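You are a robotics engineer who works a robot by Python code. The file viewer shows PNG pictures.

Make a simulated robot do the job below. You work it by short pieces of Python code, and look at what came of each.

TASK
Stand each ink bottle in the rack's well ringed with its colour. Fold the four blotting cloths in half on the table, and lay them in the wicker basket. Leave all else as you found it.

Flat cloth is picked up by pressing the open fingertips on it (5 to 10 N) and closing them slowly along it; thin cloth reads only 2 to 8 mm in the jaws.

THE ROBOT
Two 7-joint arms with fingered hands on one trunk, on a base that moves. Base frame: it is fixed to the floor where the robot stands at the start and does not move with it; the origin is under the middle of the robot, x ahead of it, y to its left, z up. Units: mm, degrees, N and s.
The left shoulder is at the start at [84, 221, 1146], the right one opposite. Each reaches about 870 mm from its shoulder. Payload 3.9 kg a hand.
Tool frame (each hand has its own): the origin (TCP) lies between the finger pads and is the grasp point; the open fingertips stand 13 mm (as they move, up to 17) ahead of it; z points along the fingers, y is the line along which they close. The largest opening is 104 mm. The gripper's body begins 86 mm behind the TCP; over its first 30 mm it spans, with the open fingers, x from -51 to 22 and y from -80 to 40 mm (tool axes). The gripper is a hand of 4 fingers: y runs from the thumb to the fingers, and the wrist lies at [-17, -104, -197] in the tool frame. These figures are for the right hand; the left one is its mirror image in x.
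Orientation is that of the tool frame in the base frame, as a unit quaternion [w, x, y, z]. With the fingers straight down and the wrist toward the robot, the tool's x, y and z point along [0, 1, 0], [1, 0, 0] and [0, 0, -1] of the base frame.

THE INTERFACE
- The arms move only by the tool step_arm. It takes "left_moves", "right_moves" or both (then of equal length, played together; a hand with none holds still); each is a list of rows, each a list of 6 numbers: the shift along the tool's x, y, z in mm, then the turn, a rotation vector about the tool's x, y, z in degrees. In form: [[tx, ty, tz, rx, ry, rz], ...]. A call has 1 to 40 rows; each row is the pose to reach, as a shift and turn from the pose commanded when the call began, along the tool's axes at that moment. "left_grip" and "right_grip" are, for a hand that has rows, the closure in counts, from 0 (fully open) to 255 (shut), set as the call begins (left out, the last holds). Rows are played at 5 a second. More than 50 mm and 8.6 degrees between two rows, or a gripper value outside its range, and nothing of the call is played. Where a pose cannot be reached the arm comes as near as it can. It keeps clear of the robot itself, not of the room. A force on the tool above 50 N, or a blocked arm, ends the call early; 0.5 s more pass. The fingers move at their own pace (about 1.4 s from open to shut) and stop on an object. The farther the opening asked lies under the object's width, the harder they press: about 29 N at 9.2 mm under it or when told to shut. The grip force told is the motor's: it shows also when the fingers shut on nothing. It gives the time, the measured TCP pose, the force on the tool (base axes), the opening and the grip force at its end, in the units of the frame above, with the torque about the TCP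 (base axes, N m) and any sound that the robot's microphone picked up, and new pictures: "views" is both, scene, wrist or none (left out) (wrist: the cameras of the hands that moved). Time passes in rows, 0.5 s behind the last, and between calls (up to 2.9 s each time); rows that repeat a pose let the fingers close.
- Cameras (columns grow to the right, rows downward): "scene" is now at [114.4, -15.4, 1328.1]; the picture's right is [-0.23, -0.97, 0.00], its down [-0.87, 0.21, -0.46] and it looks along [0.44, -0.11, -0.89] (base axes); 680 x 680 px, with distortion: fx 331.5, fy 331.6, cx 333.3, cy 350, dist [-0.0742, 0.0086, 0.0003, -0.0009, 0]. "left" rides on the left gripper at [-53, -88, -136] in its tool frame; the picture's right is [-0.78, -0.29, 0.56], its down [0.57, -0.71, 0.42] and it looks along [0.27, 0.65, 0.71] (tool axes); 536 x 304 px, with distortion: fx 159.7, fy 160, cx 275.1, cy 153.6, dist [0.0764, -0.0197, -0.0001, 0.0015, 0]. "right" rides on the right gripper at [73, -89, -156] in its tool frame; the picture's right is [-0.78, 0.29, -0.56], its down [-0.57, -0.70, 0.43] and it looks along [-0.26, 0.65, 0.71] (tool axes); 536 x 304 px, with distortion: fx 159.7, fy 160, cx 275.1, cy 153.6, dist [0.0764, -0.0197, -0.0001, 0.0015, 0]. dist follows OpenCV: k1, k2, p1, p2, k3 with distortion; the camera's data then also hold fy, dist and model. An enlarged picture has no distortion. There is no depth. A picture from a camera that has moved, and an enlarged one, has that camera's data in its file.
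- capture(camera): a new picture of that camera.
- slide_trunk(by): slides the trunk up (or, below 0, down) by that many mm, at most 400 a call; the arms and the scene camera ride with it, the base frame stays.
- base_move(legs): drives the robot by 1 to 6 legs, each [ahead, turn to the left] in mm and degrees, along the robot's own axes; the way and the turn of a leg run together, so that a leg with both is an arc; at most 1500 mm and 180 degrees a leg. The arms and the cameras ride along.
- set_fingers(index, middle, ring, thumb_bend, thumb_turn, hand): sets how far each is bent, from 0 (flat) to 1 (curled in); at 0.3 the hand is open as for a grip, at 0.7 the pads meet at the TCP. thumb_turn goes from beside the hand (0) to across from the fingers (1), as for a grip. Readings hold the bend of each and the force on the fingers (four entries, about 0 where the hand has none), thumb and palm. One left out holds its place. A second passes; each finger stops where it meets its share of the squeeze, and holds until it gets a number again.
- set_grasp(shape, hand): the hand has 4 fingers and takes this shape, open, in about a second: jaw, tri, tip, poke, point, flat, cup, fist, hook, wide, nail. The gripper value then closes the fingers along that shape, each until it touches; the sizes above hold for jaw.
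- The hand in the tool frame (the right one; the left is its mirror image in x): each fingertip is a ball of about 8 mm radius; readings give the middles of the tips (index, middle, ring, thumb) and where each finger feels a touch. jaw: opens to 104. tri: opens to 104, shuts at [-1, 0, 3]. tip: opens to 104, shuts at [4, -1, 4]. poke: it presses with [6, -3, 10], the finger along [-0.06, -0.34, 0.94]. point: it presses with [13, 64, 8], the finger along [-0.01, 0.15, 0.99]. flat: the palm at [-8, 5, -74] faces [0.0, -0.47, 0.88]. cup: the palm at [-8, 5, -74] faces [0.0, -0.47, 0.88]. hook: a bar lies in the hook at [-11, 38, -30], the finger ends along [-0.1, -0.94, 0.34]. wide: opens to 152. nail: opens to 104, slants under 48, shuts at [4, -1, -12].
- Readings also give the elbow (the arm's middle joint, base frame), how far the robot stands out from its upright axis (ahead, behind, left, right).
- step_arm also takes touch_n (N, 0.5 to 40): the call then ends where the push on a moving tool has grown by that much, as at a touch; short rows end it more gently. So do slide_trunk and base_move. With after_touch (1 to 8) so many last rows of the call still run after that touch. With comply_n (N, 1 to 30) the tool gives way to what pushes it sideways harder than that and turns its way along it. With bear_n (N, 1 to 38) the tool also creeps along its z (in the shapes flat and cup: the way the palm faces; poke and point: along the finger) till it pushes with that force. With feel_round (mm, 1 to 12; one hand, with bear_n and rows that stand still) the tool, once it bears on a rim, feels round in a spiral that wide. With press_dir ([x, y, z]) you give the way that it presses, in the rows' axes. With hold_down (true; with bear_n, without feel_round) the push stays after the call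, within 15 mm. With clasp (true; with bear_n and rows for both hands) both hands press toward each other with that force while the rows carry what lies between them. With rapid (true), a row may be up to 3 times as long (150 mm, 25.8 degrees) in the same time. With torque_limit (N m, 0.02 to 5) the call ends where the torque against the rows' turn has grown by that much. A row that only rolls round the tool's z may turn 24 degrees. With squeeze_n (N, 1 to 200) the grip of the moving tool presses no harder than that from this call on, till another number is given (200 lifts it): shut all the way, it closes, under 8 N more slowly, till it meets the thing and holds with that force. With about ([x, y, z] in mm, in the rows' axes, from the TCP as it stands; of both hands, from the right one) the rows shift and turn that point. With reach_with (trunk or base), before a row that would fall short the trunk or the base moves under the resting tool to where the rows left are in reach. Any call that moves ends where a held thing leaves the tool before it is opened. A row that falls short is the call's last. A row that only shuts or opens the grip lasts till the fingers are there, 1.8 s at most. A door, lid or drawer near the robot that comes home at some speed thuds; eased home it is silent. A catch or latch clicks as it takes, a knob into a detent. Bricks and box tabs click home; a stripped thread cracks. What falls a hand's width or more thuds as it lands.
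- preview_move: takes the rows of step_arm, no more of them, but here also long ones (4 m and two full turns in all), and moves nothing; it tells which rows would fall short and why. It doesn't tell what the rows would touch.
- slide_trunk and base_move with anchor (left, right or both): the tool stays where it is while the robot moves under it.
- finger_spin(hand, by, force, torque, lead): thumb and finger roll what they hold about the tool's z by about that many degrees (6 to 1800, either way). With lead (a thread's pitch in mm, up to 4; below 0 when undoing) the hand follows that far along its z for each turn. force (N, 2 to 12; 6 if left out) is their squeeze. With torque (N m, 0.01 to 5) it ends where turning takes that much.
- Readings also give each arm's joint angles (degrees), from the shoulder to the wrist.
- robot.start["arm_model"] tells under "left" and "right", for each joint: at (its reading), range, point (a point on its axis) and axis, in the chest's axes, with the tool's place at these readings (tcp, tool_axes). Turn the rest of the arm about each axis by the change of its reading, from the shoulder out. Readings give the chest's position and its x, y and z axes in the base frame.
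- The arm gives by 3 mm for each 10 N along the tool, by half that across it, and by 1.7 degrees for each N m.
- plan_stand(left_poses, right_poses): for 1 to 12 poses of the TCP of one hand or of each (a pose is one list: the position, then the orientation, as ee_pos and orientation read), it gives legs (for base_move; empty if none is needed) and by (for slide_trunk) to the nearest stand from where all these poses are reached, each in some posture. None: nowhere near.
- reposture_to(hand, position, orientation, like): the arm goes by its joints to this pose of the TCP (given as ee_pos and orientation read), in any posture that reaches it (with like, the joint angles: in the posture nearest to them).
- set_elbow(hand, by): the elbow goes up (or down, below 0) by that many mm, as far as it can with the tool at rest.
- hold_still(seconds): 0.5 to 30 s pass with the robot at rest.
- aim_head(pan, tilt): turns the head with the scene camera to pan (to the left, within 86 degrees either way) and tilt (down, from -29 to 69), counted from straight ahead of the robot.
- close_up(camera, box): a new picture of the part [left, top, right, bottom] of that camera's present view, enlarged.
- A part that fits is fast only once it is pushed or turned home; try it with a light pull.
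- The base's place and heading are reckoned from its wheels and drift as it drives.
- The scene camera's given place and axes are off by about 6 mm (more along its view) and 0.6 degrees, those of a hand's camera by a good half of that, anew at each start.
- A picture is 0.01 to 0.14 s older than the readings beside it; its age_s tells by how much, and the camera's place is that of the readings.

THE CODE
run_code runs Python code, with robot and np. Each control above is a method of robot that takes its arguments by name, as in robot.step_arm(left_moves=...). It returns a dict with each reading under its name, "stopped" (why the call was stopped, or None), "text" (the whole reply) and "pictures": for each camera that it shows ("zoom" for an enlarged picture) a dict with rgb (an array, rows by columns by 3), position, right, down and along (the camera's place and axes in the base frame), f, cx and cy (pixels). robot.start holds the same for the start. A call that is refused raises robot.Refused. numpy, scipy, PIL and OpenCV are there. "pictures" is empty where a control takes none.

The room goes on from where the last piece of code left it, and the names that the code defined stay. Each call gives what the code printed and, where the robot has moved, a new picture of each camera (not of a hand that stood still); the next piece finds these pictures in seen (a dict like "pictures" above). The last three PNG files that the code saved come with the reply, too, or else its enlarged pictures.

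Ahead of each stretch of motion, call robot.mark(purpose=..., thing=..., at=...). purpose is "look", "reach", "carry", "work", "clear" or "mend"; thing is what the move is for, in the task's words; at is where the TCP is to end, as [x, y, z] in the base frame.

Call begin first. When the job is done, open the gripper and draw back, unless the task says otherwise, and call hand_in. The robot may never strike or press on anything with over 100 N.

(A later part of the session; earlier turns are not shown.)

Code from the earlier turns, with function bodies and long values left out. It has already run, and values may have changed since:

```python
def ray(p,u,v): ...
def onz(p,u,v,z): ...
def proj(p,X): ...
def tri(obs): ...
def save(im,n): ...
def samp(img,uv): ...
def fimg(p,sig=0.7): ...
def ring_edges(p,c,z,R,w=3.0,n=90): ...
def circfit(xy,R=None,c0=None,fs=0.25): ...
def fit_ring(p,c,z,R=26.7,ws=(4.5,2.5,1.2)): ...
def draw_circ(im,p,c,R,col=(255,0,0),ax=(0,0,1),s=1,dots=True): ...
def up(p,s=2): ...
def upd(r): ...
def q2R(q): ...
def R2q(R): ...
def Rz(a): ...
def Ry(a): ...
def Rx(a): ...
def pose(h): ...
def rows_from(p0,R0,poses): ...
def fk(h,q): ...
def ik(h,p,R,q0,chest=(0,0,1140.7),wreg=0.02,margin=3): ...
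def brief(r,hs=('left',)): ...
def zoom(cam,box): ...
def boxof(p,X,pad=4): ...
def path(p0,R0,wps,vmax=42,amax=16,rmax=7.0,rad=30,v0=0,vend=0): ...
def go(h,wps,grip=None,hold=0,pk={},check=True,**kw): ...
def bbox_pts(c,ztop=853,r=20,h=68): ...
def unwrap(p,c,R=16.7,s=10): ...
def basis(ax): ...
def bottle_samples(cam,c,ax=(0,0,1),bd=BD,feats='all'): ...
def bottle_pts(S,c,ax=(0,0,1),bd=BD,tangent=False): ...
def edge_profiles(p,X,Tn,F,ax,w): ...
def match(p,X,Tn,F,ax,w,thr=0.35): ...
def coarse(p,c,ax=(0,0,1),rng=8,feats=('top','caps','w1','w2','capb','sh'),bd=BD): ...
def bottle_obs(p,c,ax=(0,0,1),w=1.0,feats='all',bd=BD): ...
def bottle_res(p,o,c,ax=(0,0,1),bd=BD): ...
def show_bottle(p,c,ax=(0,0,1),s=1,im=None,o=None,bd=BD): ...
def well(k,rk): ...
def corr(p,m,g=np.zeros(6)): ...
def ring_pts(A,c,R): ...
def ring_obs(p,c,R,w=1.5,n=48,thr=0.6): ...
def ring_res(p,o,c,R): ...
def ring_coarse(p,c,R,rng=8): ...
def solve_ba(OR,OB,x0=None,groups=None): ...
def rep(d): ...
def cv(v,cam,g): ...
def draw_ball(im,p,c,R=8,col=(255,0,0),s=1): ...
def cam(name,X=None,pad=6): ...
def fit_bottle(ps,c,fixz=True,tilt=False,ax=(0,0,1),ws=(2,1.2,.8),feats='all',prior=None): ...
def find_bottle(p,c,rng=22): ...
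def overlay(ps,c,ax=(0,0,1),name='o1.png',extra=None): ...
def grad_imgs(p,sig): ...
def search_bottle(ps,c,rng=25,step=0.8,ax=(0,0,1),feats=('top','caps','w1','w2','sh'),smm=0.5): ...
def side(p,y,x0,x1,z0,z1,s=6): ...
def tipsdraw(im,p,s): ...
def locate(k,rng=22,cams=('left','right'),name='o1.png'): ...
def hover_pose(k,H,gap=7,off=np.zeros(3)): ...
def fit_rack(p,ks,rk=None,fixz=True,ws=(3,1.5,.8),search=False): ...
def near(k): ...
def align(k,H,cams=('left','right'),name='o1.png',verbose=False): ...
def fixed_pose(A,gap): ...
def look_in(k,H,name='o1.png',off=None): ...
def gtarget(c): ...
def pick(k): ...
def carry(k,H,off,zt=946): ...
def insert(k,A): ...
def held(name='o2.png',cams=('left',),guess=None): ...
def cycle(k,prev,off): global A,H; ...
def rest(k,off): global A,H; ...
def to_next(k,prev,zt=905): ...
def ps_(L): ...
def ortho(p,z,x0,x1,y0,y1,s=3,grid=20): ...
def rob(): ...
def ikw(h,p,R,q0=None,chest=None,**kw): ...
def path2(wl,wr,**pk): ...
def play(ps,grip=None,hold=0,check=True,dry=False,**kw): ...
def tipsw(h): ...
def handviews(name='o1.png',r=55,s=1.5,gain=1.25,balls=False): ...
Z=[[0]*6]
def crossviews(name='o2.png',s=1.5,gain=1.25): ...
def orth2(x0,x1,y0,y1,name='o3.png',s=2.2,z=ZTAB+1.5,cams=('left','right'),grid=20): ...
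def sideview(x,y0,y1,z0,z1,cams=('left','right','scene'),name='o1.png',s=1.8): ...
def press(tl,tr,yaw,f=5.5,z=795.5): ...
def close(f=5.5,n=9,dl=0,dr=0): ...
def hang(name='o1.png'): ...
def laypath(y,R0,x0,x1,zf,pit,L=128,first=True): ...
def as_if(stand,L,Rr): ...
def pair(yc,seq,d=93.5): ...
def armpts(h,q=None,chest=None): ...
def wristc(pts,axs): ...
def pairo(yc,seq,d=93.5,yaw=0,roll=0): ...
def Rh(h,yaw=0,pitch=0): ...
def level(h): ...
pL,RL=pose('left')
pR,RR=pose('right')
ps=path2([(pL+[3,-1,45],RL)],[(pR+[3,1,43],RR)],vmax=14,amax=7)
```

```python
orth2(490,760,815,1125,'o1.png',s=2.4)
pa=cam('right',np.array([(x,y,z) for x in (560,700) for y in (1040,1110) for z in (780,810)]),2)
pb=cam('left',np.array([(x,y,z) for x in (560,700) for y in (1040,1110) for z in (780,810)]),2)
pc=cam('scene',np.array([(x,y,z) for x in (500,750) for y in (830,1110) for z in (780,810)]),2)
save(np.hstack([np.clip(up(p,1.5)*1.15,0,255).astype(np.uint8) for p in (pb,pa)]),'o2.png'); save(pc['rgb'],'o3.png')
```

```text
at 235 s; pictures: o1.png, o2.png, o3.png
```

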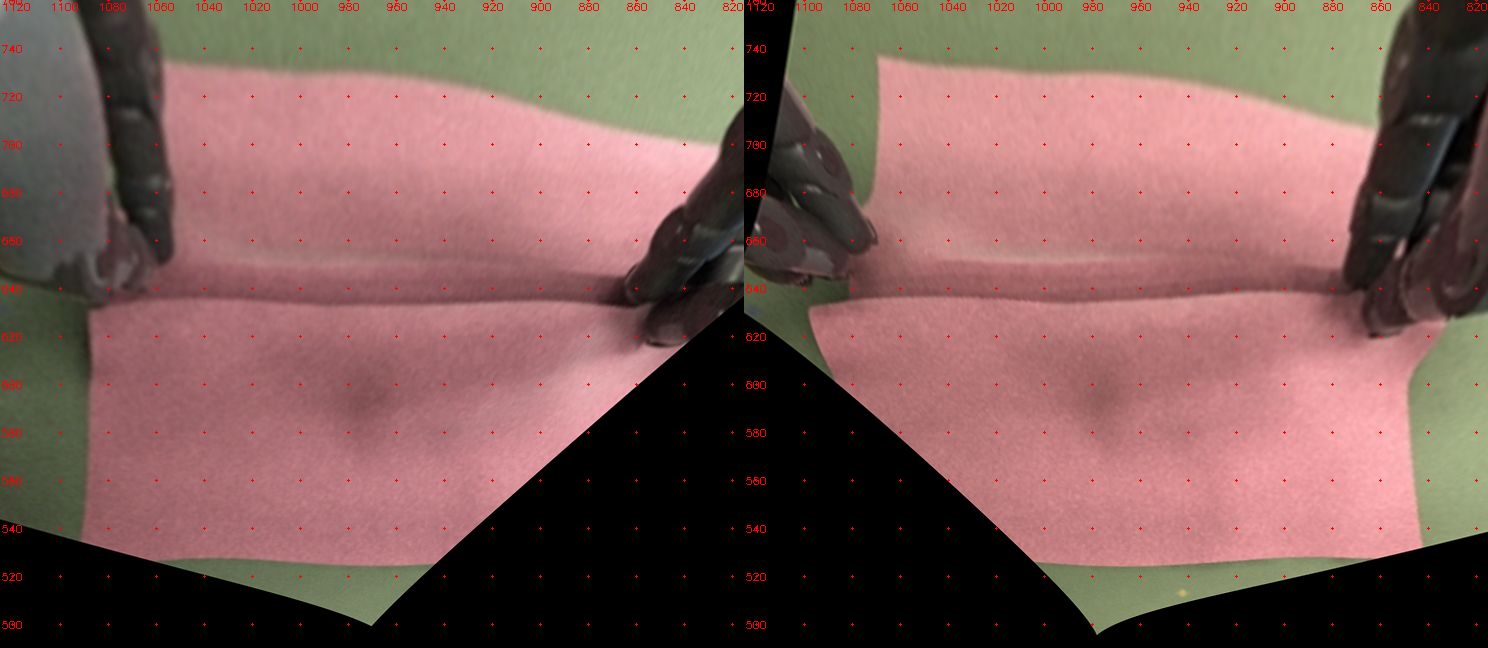

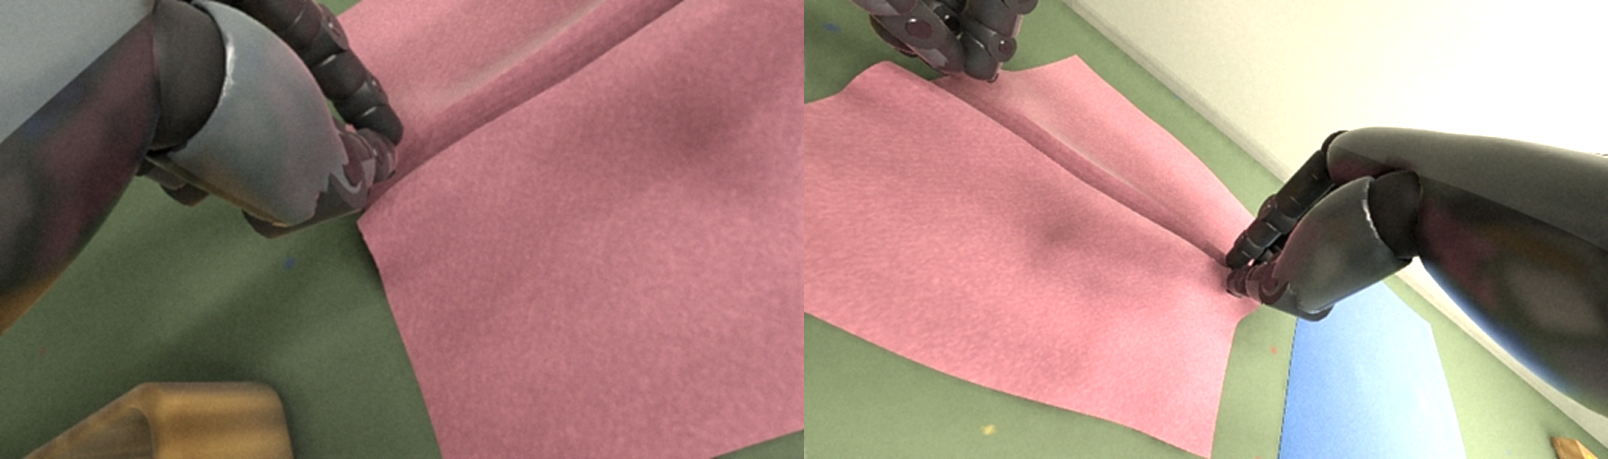

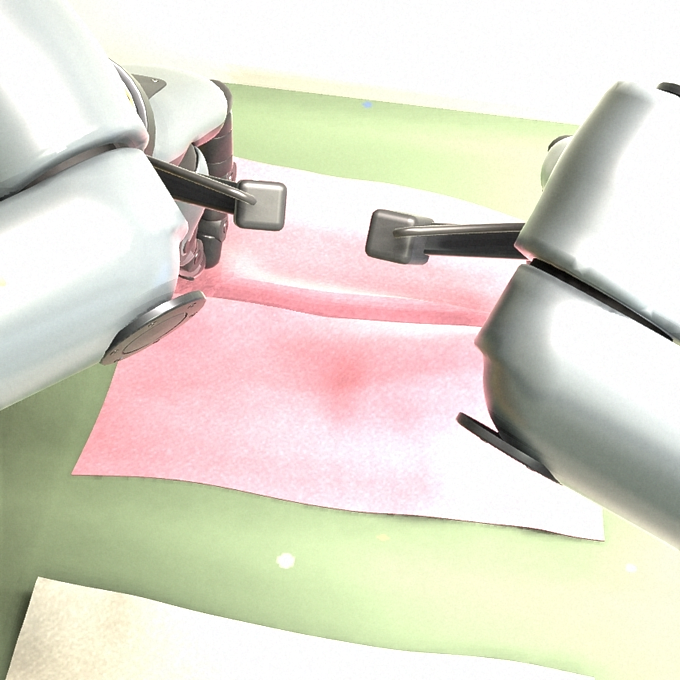

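```python
robot.mark(purpose='mend', thing='pink blotting cloth', at=[633,1052,792])
pL,RL=pose('left'); pR,RR=pose('right')
ps=path2([((633,1052,822),Rh('left',-1.2))],[((628,876,822),Rh('right',-1.2))],vmax=8,amax=6)
r=play(ps,grip=122,hold=1)
orth2(490,760,815,1125,'o1.png',s=2.4)
r=press((633,1052),(628,876),-1.2,f=3)
crossviews('o2.png',gain=1.1)
```

```text
t=238.8 stopped=None
 left: pos [633.3, 1052.0, 791.1] q [0.007, 0.714, 0.7, -0.005] F [-0.5, 0.5, 2.8] M [0.0, -0.12, 0.0] w 53.3 gf 0.0
   tips [[-10.3, 34.4, 4.3], [10.9, 34.0, 4.1], [29.5, -7.6, -54.4], [-0.3, -36.1, 2.6]] ff [0.0, 0.1, 0.0, 0.0, 0.1, 0.0] j [36.0, 29.1, -54.9, 82.8, 19.2, -54.8, 50.3]
 right: pos [628.1, 876.2, 792.3] q [-0.01, 0.716, 0.698, 0.007] F [0.8, -0.8, 3.2] M [0.02, -0.08, 0.04] w 53.3 gf 0.0
   tips [[9.5, 35.5, 3.6], [-10.8, 35.0, 4.1], [-30.1, -6.5, -54.3], [-0.5, -35.3, 4.1]] ff [0.0, 0.0, 0.0, 0.0, 0.0, 0.0] j [27.5, 27.6, -50.3, 90.1, 5.1, -69.8, 69.5]
  left_mean force: [-0.2, 0.11, 1.07]
  right_mean force: [0.39, -0.52, 1.21]
  left joints allow a turn about the tool's z of: [90.0, -20.0]
  right joints allow a turn about the tool's z of: [30.0, -130.0]
at 239 s; pictures: scene, right, left, o1.png, o2.png
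```

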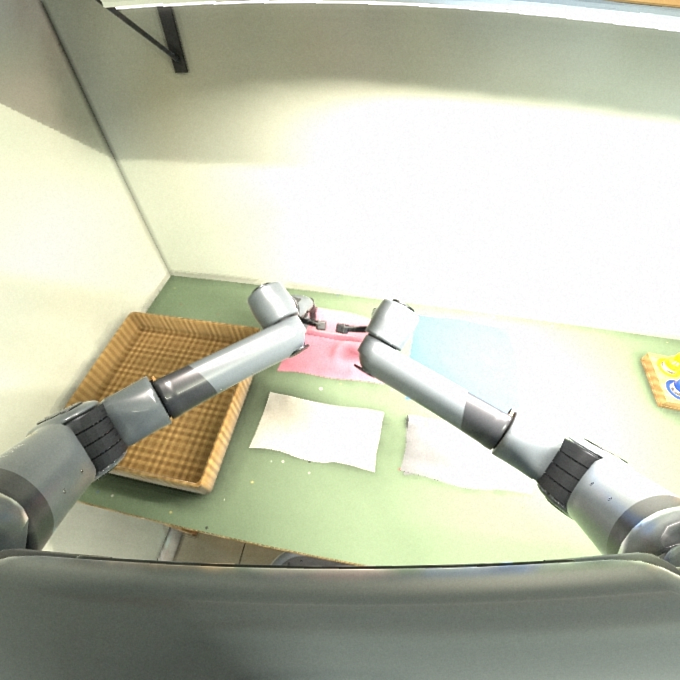

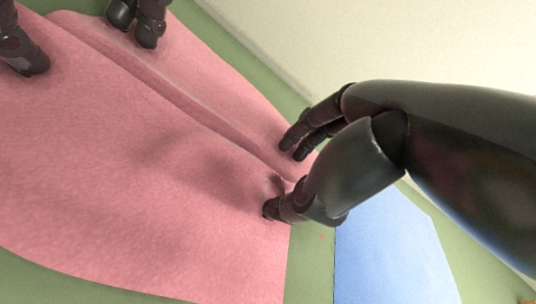

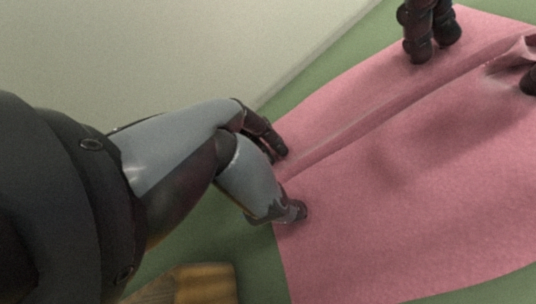

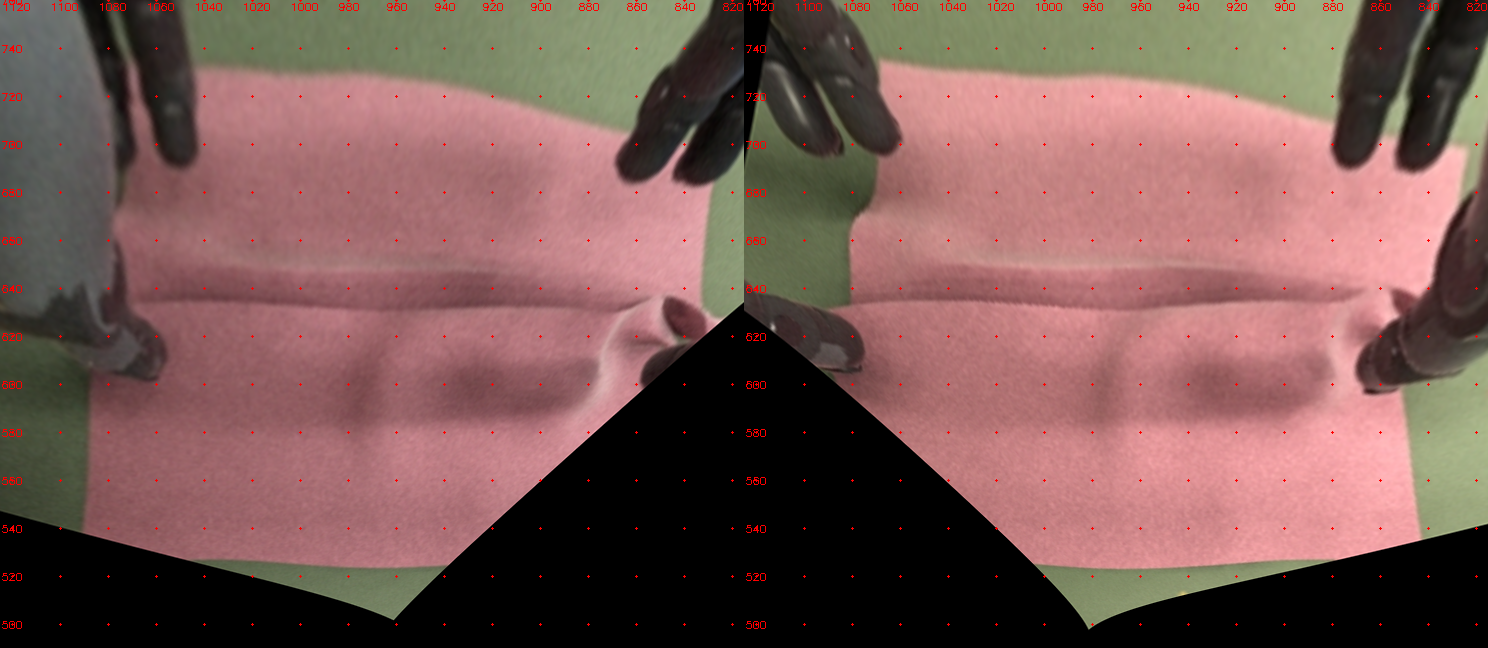

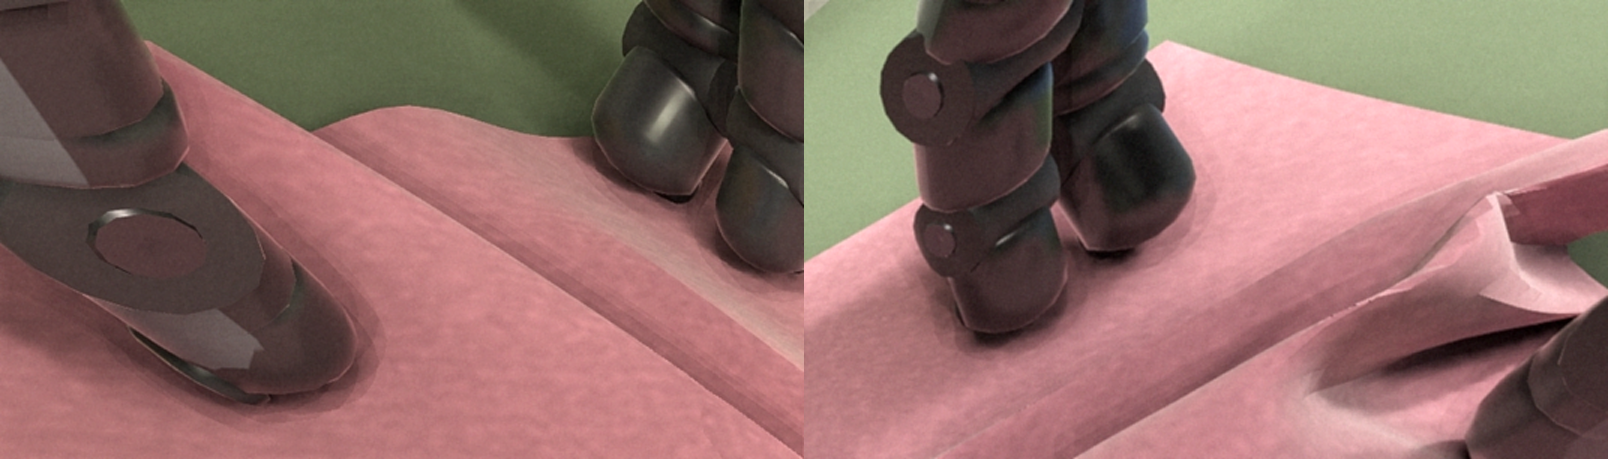

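```python
a={}
for h in ('left','right'):
    p0,R0=pose(h); a[h+'_moves']=rows_from(p0,R0,[(p0,Ry(-d)@R0) for d in (0.6,0.9,1.2,1.4,1.4,1.4)])
r=brief(upd(robot.step_arm(**a,bear_n=3,left_grip=15,right_grip=0)),('left','right'))
orth2(470,780,815,1125,'o1.png',s=2.4); crossviews('o2.png',gain=1.1)
```

```text
t=240.6 stopped=None
 left: pos [632.4, 1051.8, 789.7] q [0.015, 0.714, 0.7, -0.001] F [-0.4, 0.5, 3.0] M [-0.02, 0.06, -0.03] w 92.8 gf 6.1
   tips [[-11.2, 55.0, 3.9], [11.1, 56.6, 3.0], [29.5, -7.6, -54.4], [0.2, -57.7, 1.9]] ff [0.1, 0.0, 0.1, 0.0, 0.2, 0.1] j [35.2, 29.2, -54.8, 83.1, 17.8, -53.8, 51.0]
 right: pos [627.7, 875.8, 790.3] q [-0.004, 0.716, 0.698, 0.014] F [1.4, -0.4, 3.2] M [0.05, -0.03, 0.05] w 96.6 gf 0.1
   tips [[11.6, 59.1, 2.9], [-11.3, 59.9, 3.0], [-30.1, -6.5, -54.3], [-0.7, -60.0, 0.7]] ff [0.1, 0.1, 0.0, 0.0, 0.0, 0.0] j [26.9, 27.7, -50.6, 90.1, 3.5, -69.0, 70.3]
  left_mean force: [-0.91, 0.35, 3.14]
  right_mean force: [0.87, -0.33, 2.31]
  left joints allow a turn about the tool's z of: [90.0, -20.0]
  right joints allow a turn about the tool's z of: [30.0, -140.0]
at 242 s; pictures: scene, right, left, o1.png, o2.png
```

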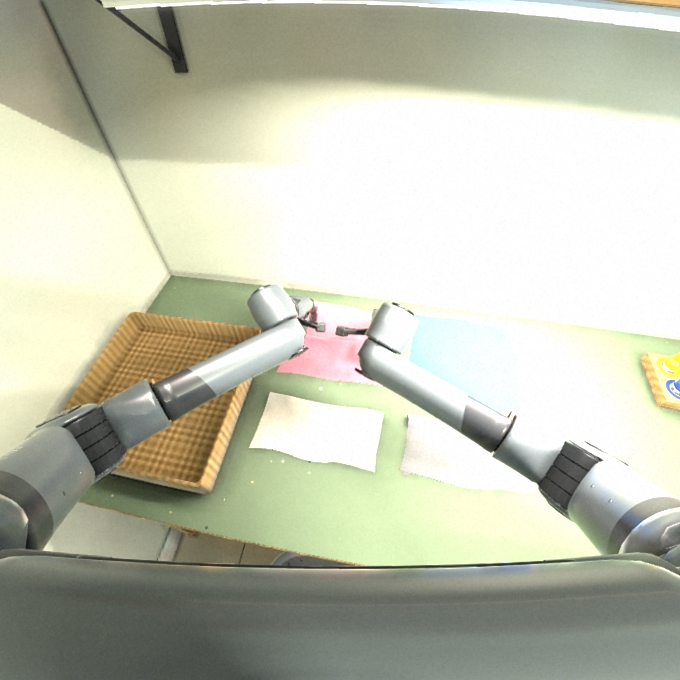

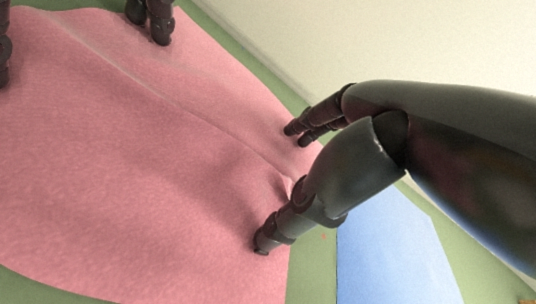

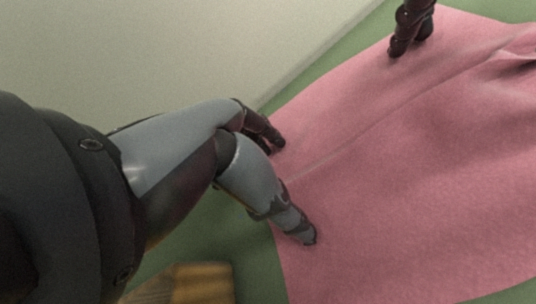

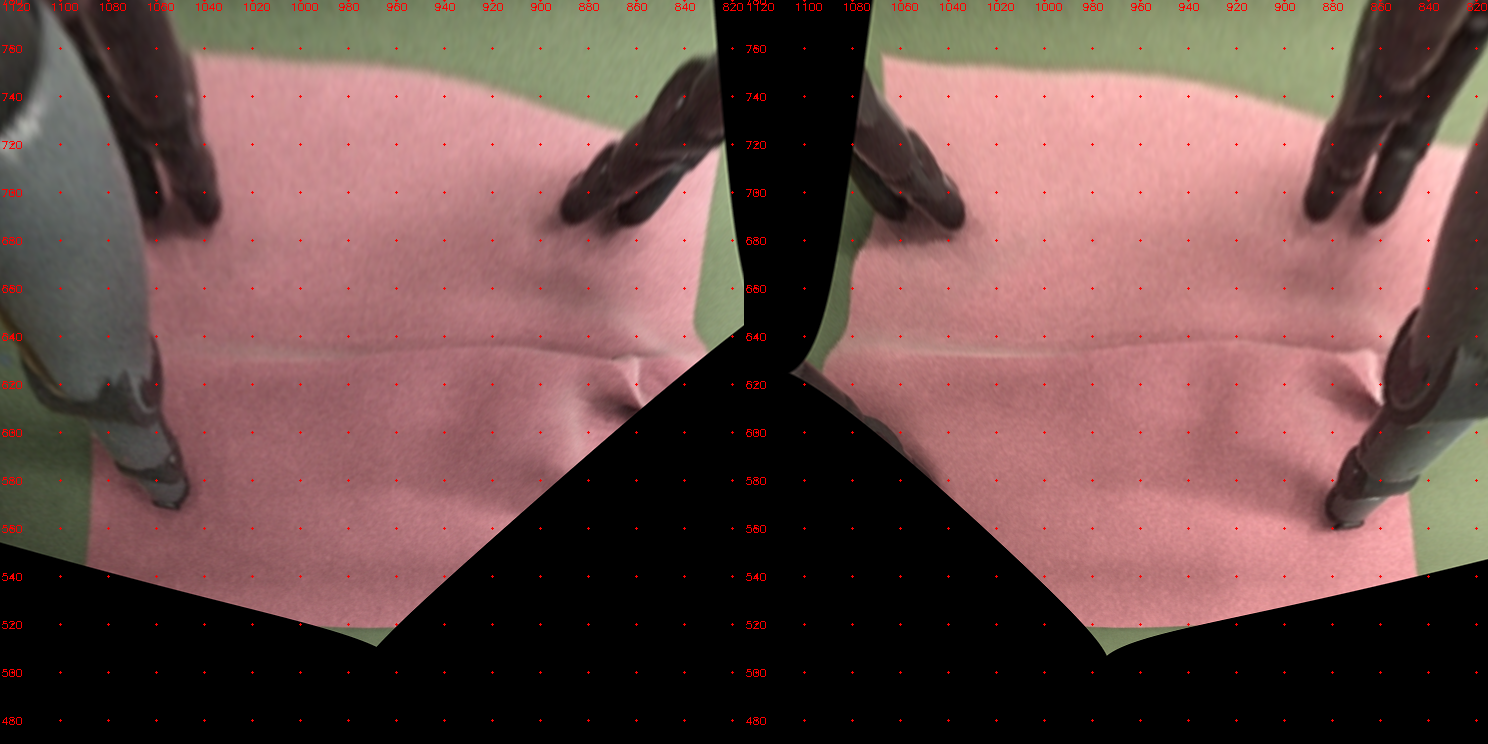

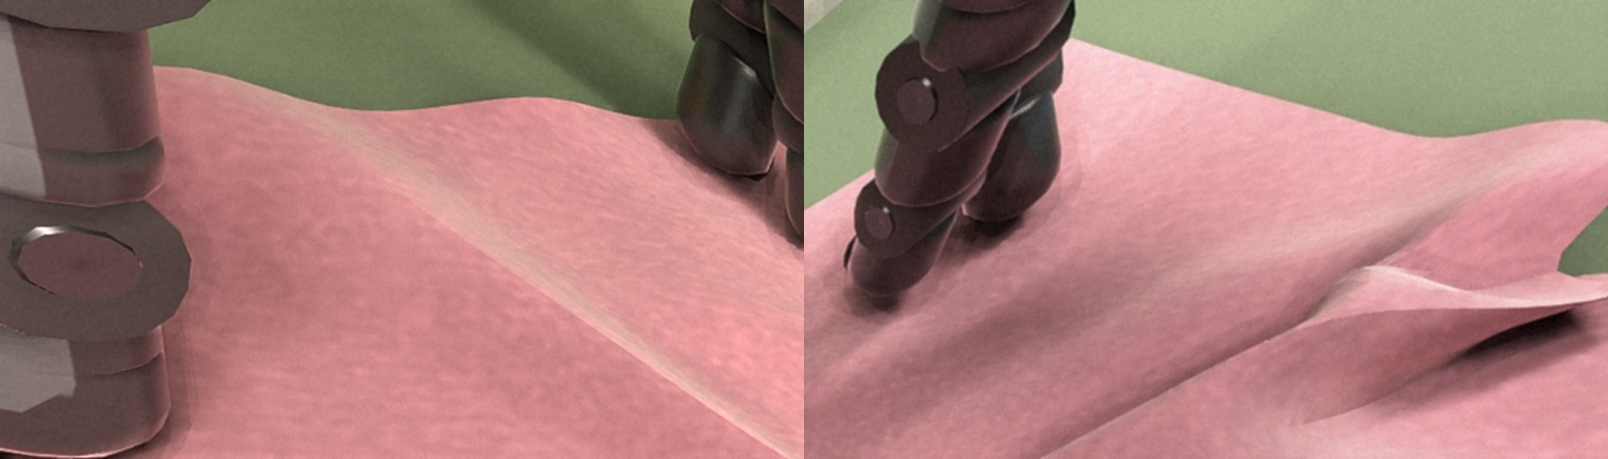

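```python
a={}
for h,d in (('left',20),('right',46)):
    p0,R0=pose(h); R1=Ry(-3)@R0
    seq=[(p0+[0,0,1.5],Ry(-1.5)@R0),(p0+[0,0,3],R1)]+[(p0+[-d*t,0,3],R1) for t in (0.06,0.2,0.4,0.6,0.8,0.94,1)]
    a[h+'_moves']=rows_from(p0,R0,seq)
r=brief(upd(robot.step_arm(**a,bear_n=3)),('left','right'))
orth2(450,780,815,1125,'o1.png',s=2.4); crossviews('o2.png',gain=1.1)
save(cam('scene',np.array([(x,y,z) for x in (470,750) for y in (820,1110) for z in (780,810)]),2)['rgb'],'o3.png')
```

```text
t=245.1 stopped=None
 left: pos [613.4, 1051.6, 792.4] q [0.034, 0.714, 0.699, 0.019] F [0.7, 0.1, 3.3] M [0.01, 0.18, -0.01] w 90.0 gf 0.1
   tips [[-12.2, 51.9, 5.3], [11.4, 57.5, 3.6], [29.5, -7.6, -54.4], [-0.8, -56.5, 1.4]] ff [0.1, 0.0, 0.0, 0.0, 0.2, 0.1] j [30.4, 31.4, -54.3, 89.2, 11.3, -53.3, 54.0]
 right: pos [581.9, 876.2, 791.7] q [0.013, 0.715, 0.698, 0.03] F [0.7, -0.3, 0.5] M [0.03, 0.05, 0.03] w 99.6 gf 0.2
   tips [[11.6, 59.1, 2.9], [-12.2, 59.6, 4.2], [-30.1, -6.5, -54.3], [0.0, -61.9, -0.3]] ff [0.0, 0.0, 0.0, 0.0, 0.0, 0.0] j [20.0, 29.3, -52.2, 99.2, -4.6, -71.7, 73.8]
  left joints allow a turn about the tool's z of: [110.0, -20.0]
  right joints allow a turn about the tool's z of: [40.0, -240.0]
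at 247 s; pictures: scene, right, left, o1.png, o2.png, o3.png
```

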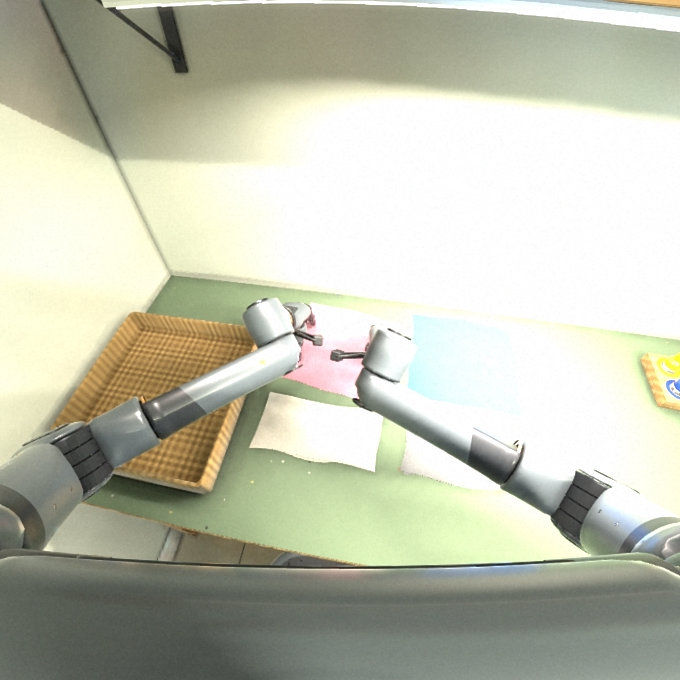

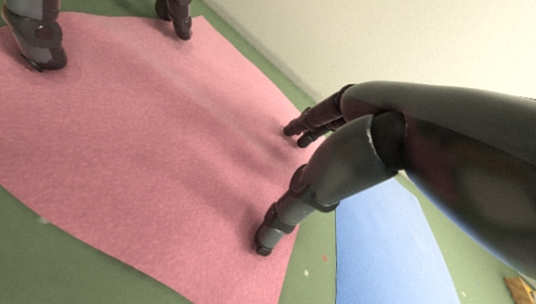

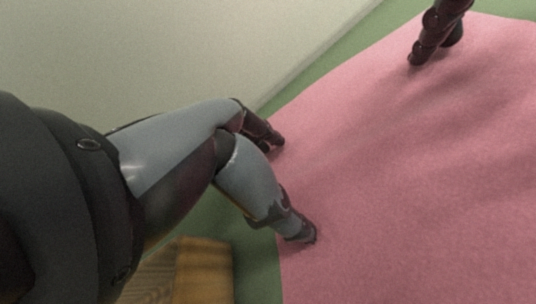

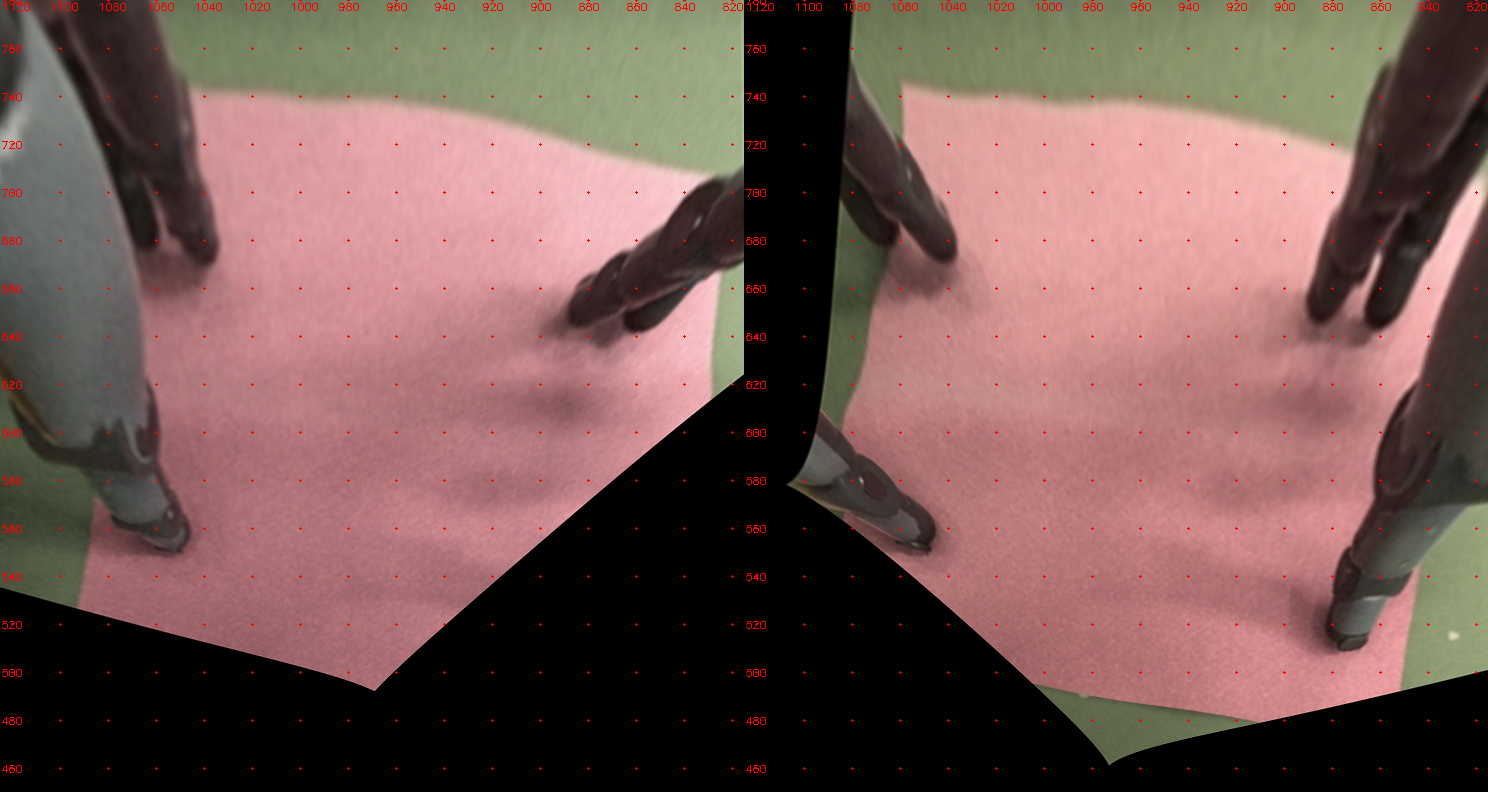

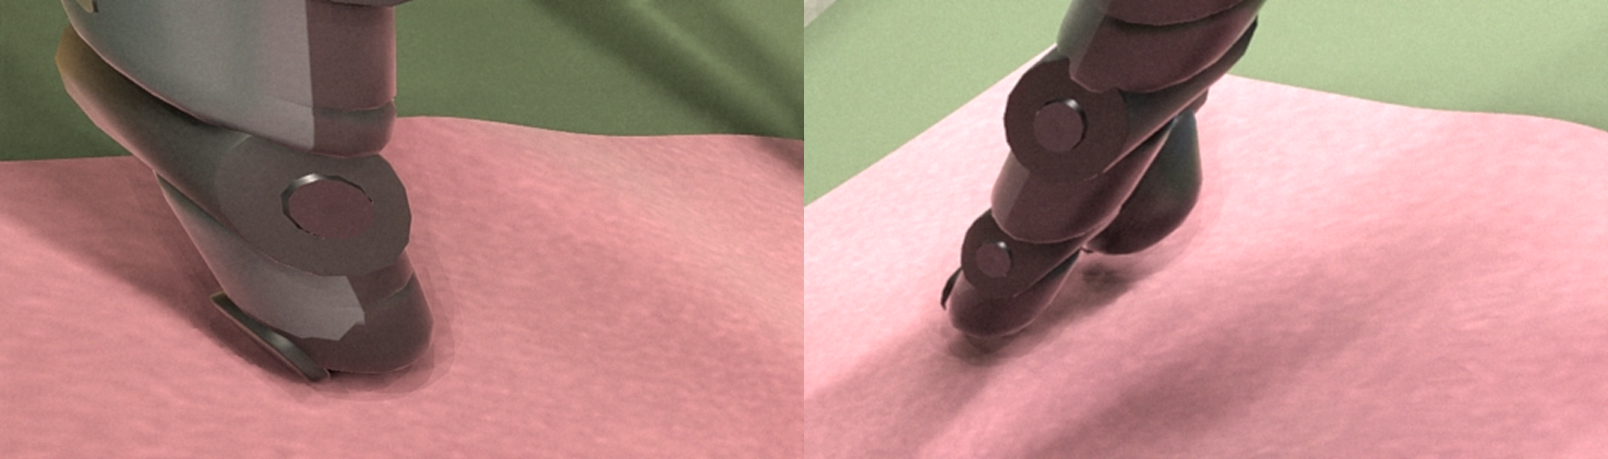

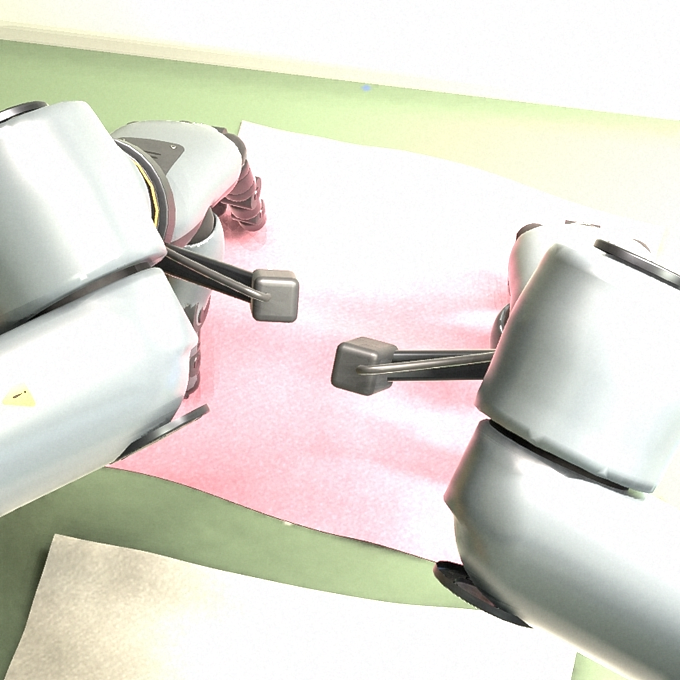

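```python
import inspect
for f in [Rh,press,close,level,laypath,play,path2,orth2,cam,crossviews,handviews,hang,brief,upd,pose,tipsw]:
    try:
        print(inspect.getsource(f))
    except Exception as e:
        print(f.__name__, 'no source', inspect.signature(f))
print(pose('left'),pose('right'))
cam('s0.png')
```

```text
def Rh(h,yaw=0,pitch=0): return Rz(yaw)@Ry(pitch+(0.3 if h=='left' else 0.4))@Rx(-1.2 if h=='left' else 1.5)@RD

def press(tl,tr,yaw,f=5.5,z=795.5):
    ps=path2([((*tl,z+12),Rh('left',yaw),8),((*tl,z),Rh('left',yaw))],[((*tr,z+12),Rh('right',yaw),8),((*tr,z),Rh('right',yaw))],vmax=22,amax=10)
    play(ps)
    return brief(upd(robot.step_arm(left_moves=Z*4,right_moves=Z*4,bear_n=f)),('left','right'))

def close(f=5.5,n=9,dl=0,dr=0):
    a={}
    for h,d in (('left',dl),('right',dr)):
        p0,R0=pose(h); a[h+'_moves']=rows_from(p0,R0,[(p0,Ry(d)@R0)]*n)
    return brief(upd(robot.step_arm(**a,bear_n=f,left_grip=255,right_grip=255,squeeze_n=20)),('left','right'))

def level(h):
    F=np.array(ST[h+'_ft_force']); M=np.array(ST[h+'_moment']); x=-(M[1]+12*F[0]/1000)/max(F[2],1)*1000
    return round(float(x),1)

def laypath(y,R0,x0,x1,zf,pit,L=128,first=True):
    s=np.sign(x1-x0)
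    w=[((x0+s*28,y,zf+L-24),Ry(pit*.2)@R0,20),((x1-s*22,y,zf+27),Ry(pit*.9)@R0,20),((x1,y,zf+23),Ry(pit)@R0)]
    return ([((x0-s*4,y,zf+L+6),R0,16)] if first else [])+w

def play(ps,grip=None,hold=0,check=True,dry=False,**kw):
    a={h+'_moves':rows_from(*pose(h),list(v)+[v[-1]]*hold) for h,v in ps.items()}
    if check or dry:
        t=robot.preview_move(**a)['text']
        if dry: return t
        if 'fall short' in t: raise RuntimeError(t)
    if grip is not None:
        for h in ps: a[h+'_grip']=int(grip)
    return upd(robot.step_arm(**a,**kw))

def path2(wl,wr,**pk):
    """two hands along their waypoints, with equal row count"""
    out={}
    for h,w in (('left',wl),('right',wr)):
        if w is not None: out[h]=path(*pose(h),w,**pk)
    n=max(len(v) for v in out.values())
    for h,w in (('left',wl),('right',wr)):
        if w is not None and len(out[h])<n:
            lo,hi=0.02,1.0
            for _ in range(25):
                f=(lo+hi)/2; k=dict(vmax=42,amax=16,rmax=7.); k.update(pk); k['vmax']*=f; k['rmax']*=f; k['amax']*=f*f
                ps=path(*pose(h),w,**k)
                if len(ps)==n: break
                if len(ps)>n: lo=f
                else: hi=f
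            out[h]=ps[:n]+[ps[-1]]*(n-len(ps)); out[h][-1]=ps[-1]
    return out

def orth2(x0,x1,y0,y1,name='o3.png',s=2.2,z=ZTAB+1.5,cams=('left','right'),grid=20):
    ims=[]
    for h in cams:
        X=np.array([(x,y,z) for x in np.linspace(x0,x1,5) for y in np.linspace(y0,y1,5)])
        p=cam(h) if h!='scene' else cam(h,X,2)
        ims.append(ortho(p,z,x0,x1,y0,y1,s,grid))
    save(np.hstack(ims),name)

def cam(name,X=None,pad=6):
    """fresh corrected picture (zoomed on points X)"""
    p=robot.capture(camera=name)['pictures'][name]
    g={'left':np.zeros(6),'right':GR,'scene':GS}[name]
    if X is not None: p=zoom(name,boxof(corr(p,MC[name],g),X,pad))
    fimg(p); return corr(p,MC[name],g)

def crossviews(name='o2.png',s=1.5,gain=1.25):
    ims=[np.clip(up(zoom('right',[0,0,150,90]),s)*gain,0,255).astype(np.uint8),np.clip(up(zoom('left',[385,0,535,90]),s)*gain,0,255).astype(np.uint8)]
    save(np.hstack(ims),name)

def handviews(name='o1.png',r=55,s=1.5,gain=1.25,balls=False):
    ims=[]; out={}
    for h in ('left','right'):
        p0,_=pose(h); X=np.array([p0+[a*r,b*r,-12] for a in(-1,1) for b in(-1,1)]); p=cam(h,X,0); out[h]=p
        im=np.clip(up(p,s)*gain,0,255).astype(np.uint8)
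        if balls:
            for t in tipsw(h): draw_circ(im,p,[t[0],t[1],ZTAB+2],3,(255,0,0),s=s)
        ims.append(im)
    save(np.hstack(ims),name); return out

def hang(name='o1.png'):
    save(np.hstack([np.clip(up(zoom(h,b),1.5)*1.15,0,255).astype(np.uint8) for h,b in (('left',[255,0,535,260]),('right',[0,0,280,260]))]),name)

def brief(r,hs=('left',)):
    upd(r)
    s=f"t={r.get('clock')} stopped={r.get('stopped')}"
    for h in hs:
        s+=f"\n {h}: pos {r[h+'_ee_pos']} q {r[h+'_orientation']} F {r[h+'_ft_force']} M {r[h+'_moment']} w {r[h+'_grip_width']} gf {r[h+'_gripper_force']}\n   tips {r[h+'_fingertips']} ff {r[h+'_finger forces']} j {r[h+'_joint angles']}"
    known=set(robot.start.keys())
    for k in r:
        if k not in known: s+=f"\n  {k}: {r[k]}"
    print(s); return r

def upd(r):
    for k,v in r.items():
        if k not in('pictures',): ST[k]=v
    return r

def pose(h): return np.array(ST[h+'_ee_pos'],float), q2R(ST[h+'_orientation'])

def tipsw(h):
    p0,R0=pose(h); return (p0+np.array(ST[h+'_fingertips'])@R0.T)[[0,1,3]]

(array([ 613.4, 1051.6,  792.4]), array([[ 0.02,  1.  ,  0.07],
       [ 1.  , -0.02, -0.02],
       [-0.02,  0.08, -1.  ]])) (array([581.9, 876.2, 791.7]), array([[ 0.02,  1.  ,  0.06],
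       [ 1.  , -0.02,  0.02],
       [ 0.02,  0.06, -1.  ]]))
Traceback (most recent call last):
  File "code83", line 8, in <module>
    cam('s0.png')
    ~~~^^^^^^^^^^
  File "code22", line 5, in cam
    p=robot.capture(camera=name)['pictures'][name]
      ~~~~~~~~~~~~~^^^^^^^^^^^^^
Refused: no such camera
at 247 s; pictures: none, as the robot has not moved
```

```python
p=cam('scene'); save(p['rgb'],'s0.png')
orth2(440,800,760,1140,'o3.png',s=2.2)
```

```text
at 249 s; pictures: s0.png, o3.png
```

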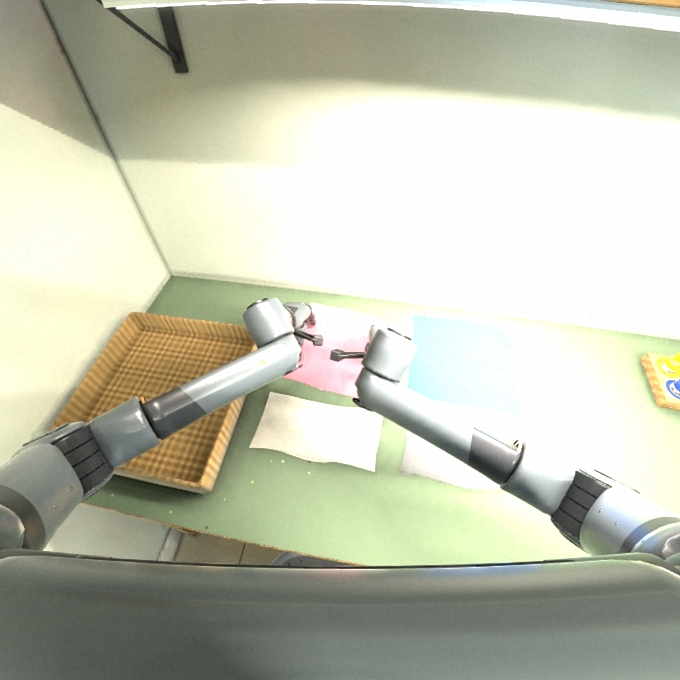

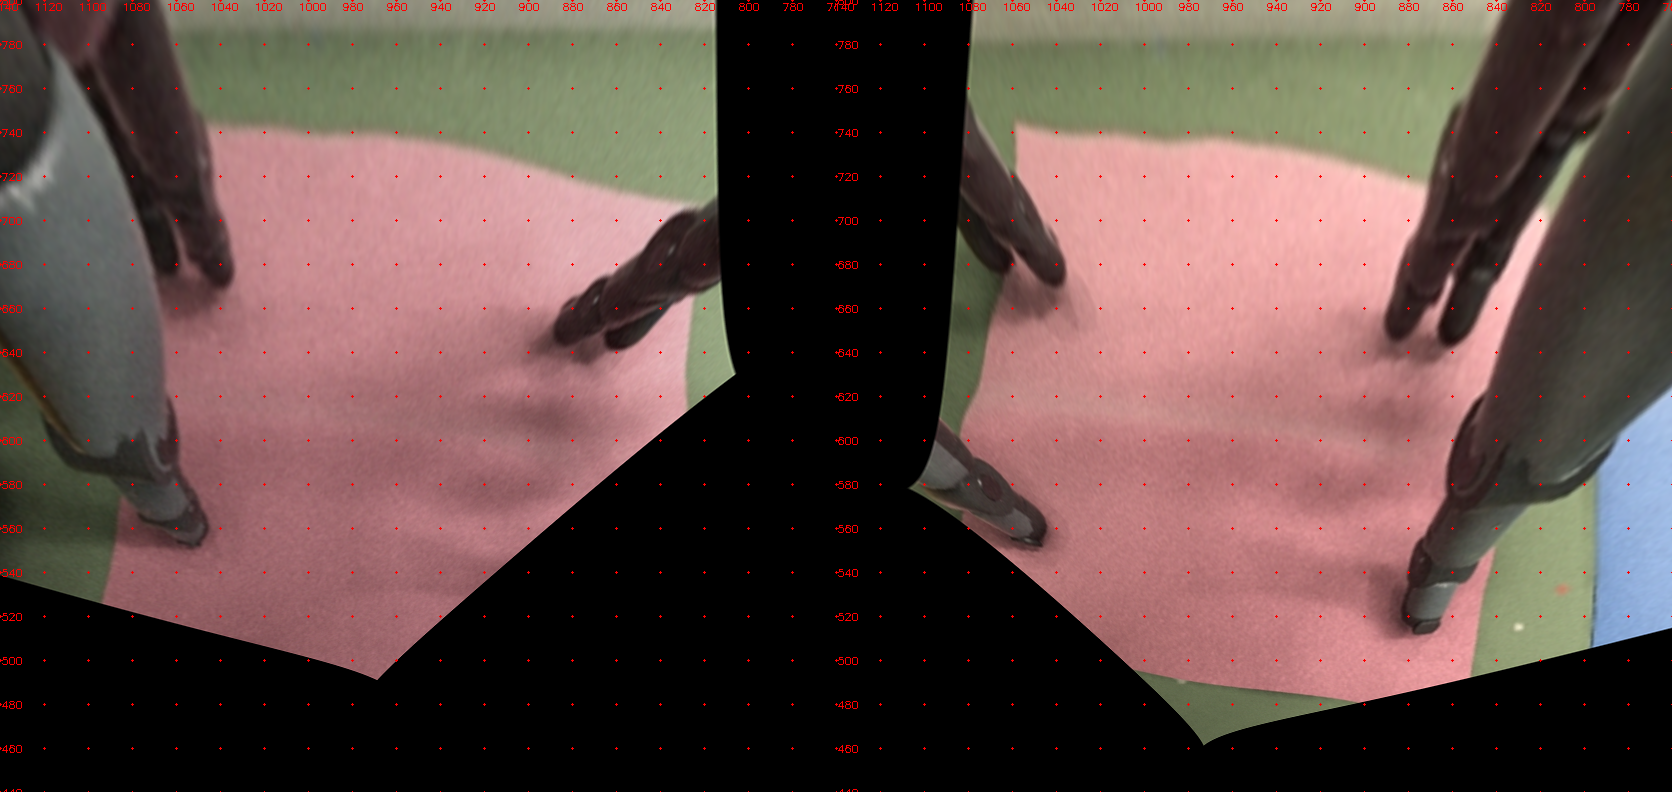

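```python
yawB=-8.7
cB=np.array([607.,956.]); uB=np.array([np.sin(np.radians(-yawB)),np.cos(np.radians(yawB))])
tl=cB+93*uB; tr=cB-93*uB; print(tl,tr)
robot.mark(purpose='mend',thing='pink blotting cloth',at=[float(tl[0]),float(tl[1]),825.])
pl,Rl=pose('left'); pr,Rr=pose('right')
ps=path2([(pl+[0,0,20],Rl)],[(pr+[0,0,20],Rr)],vmax=20,amax=12)
play(ps)
ps=path2([((*tl,828),Rh('left',yawB))],[((*tr,828),Rh('right',yawB))],vmax=12,amax=8,rmax=3)
r=play(ps,grip=165,hold=1); brief(r,('left','right'))
orth2(440,800,760,1140,'o3.png',s=2.2)
```

```text
[ 621.07 1047.93] [592.93 864.07]
t=252.2 stopped=None
 left: pos [621.3, 1048.4, 827.9] q [0.004, 0.759, 0.651, -0.011] F [-0.2, -0.1, -0.3] M [0.01, -0.03, 0.01] w 34.6 gf 0.1
   tips [[-9.3, 27.4, 5.4], [11.4, 26.1, 4.0], [29.5, -7.6, -54.4], [-1.0, -26.1, 3.4]] ff [0.0, 0.0, 0.0, 0.1, 0.1, 0.0] j [36.8, 34.1, -53.5, 91.3, 27.2, -57.2, 42.1]
 right: pos [592.7, 863.7, 828.0] q [-0.012, 0.758, 0.652, 0.01] F [0.1, -0.4, -0.1] M [0.05, 0.01, 0.03] w 34.6 gf 0.1
   tips [[8.4, 23.7, 4.6], [-10.7, 24.2, 2.7], [-30.3, -7.2, -55.2], [-0.1, -22.0, 2.1]] ff [0.0, 0.1, 0.1, 0.0, 0.0, 0.0] j [22.1, 27.8, -46.9, 101.7, 0.6, -81.6, 73.4]
  left joints allow a turn about the tool's z of: [90.0, -30.0]
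  right joints allow a turn about the tool's z of: [40.0, -240.0]
at 252 s; pictures: scene, right, left, o3.png
```

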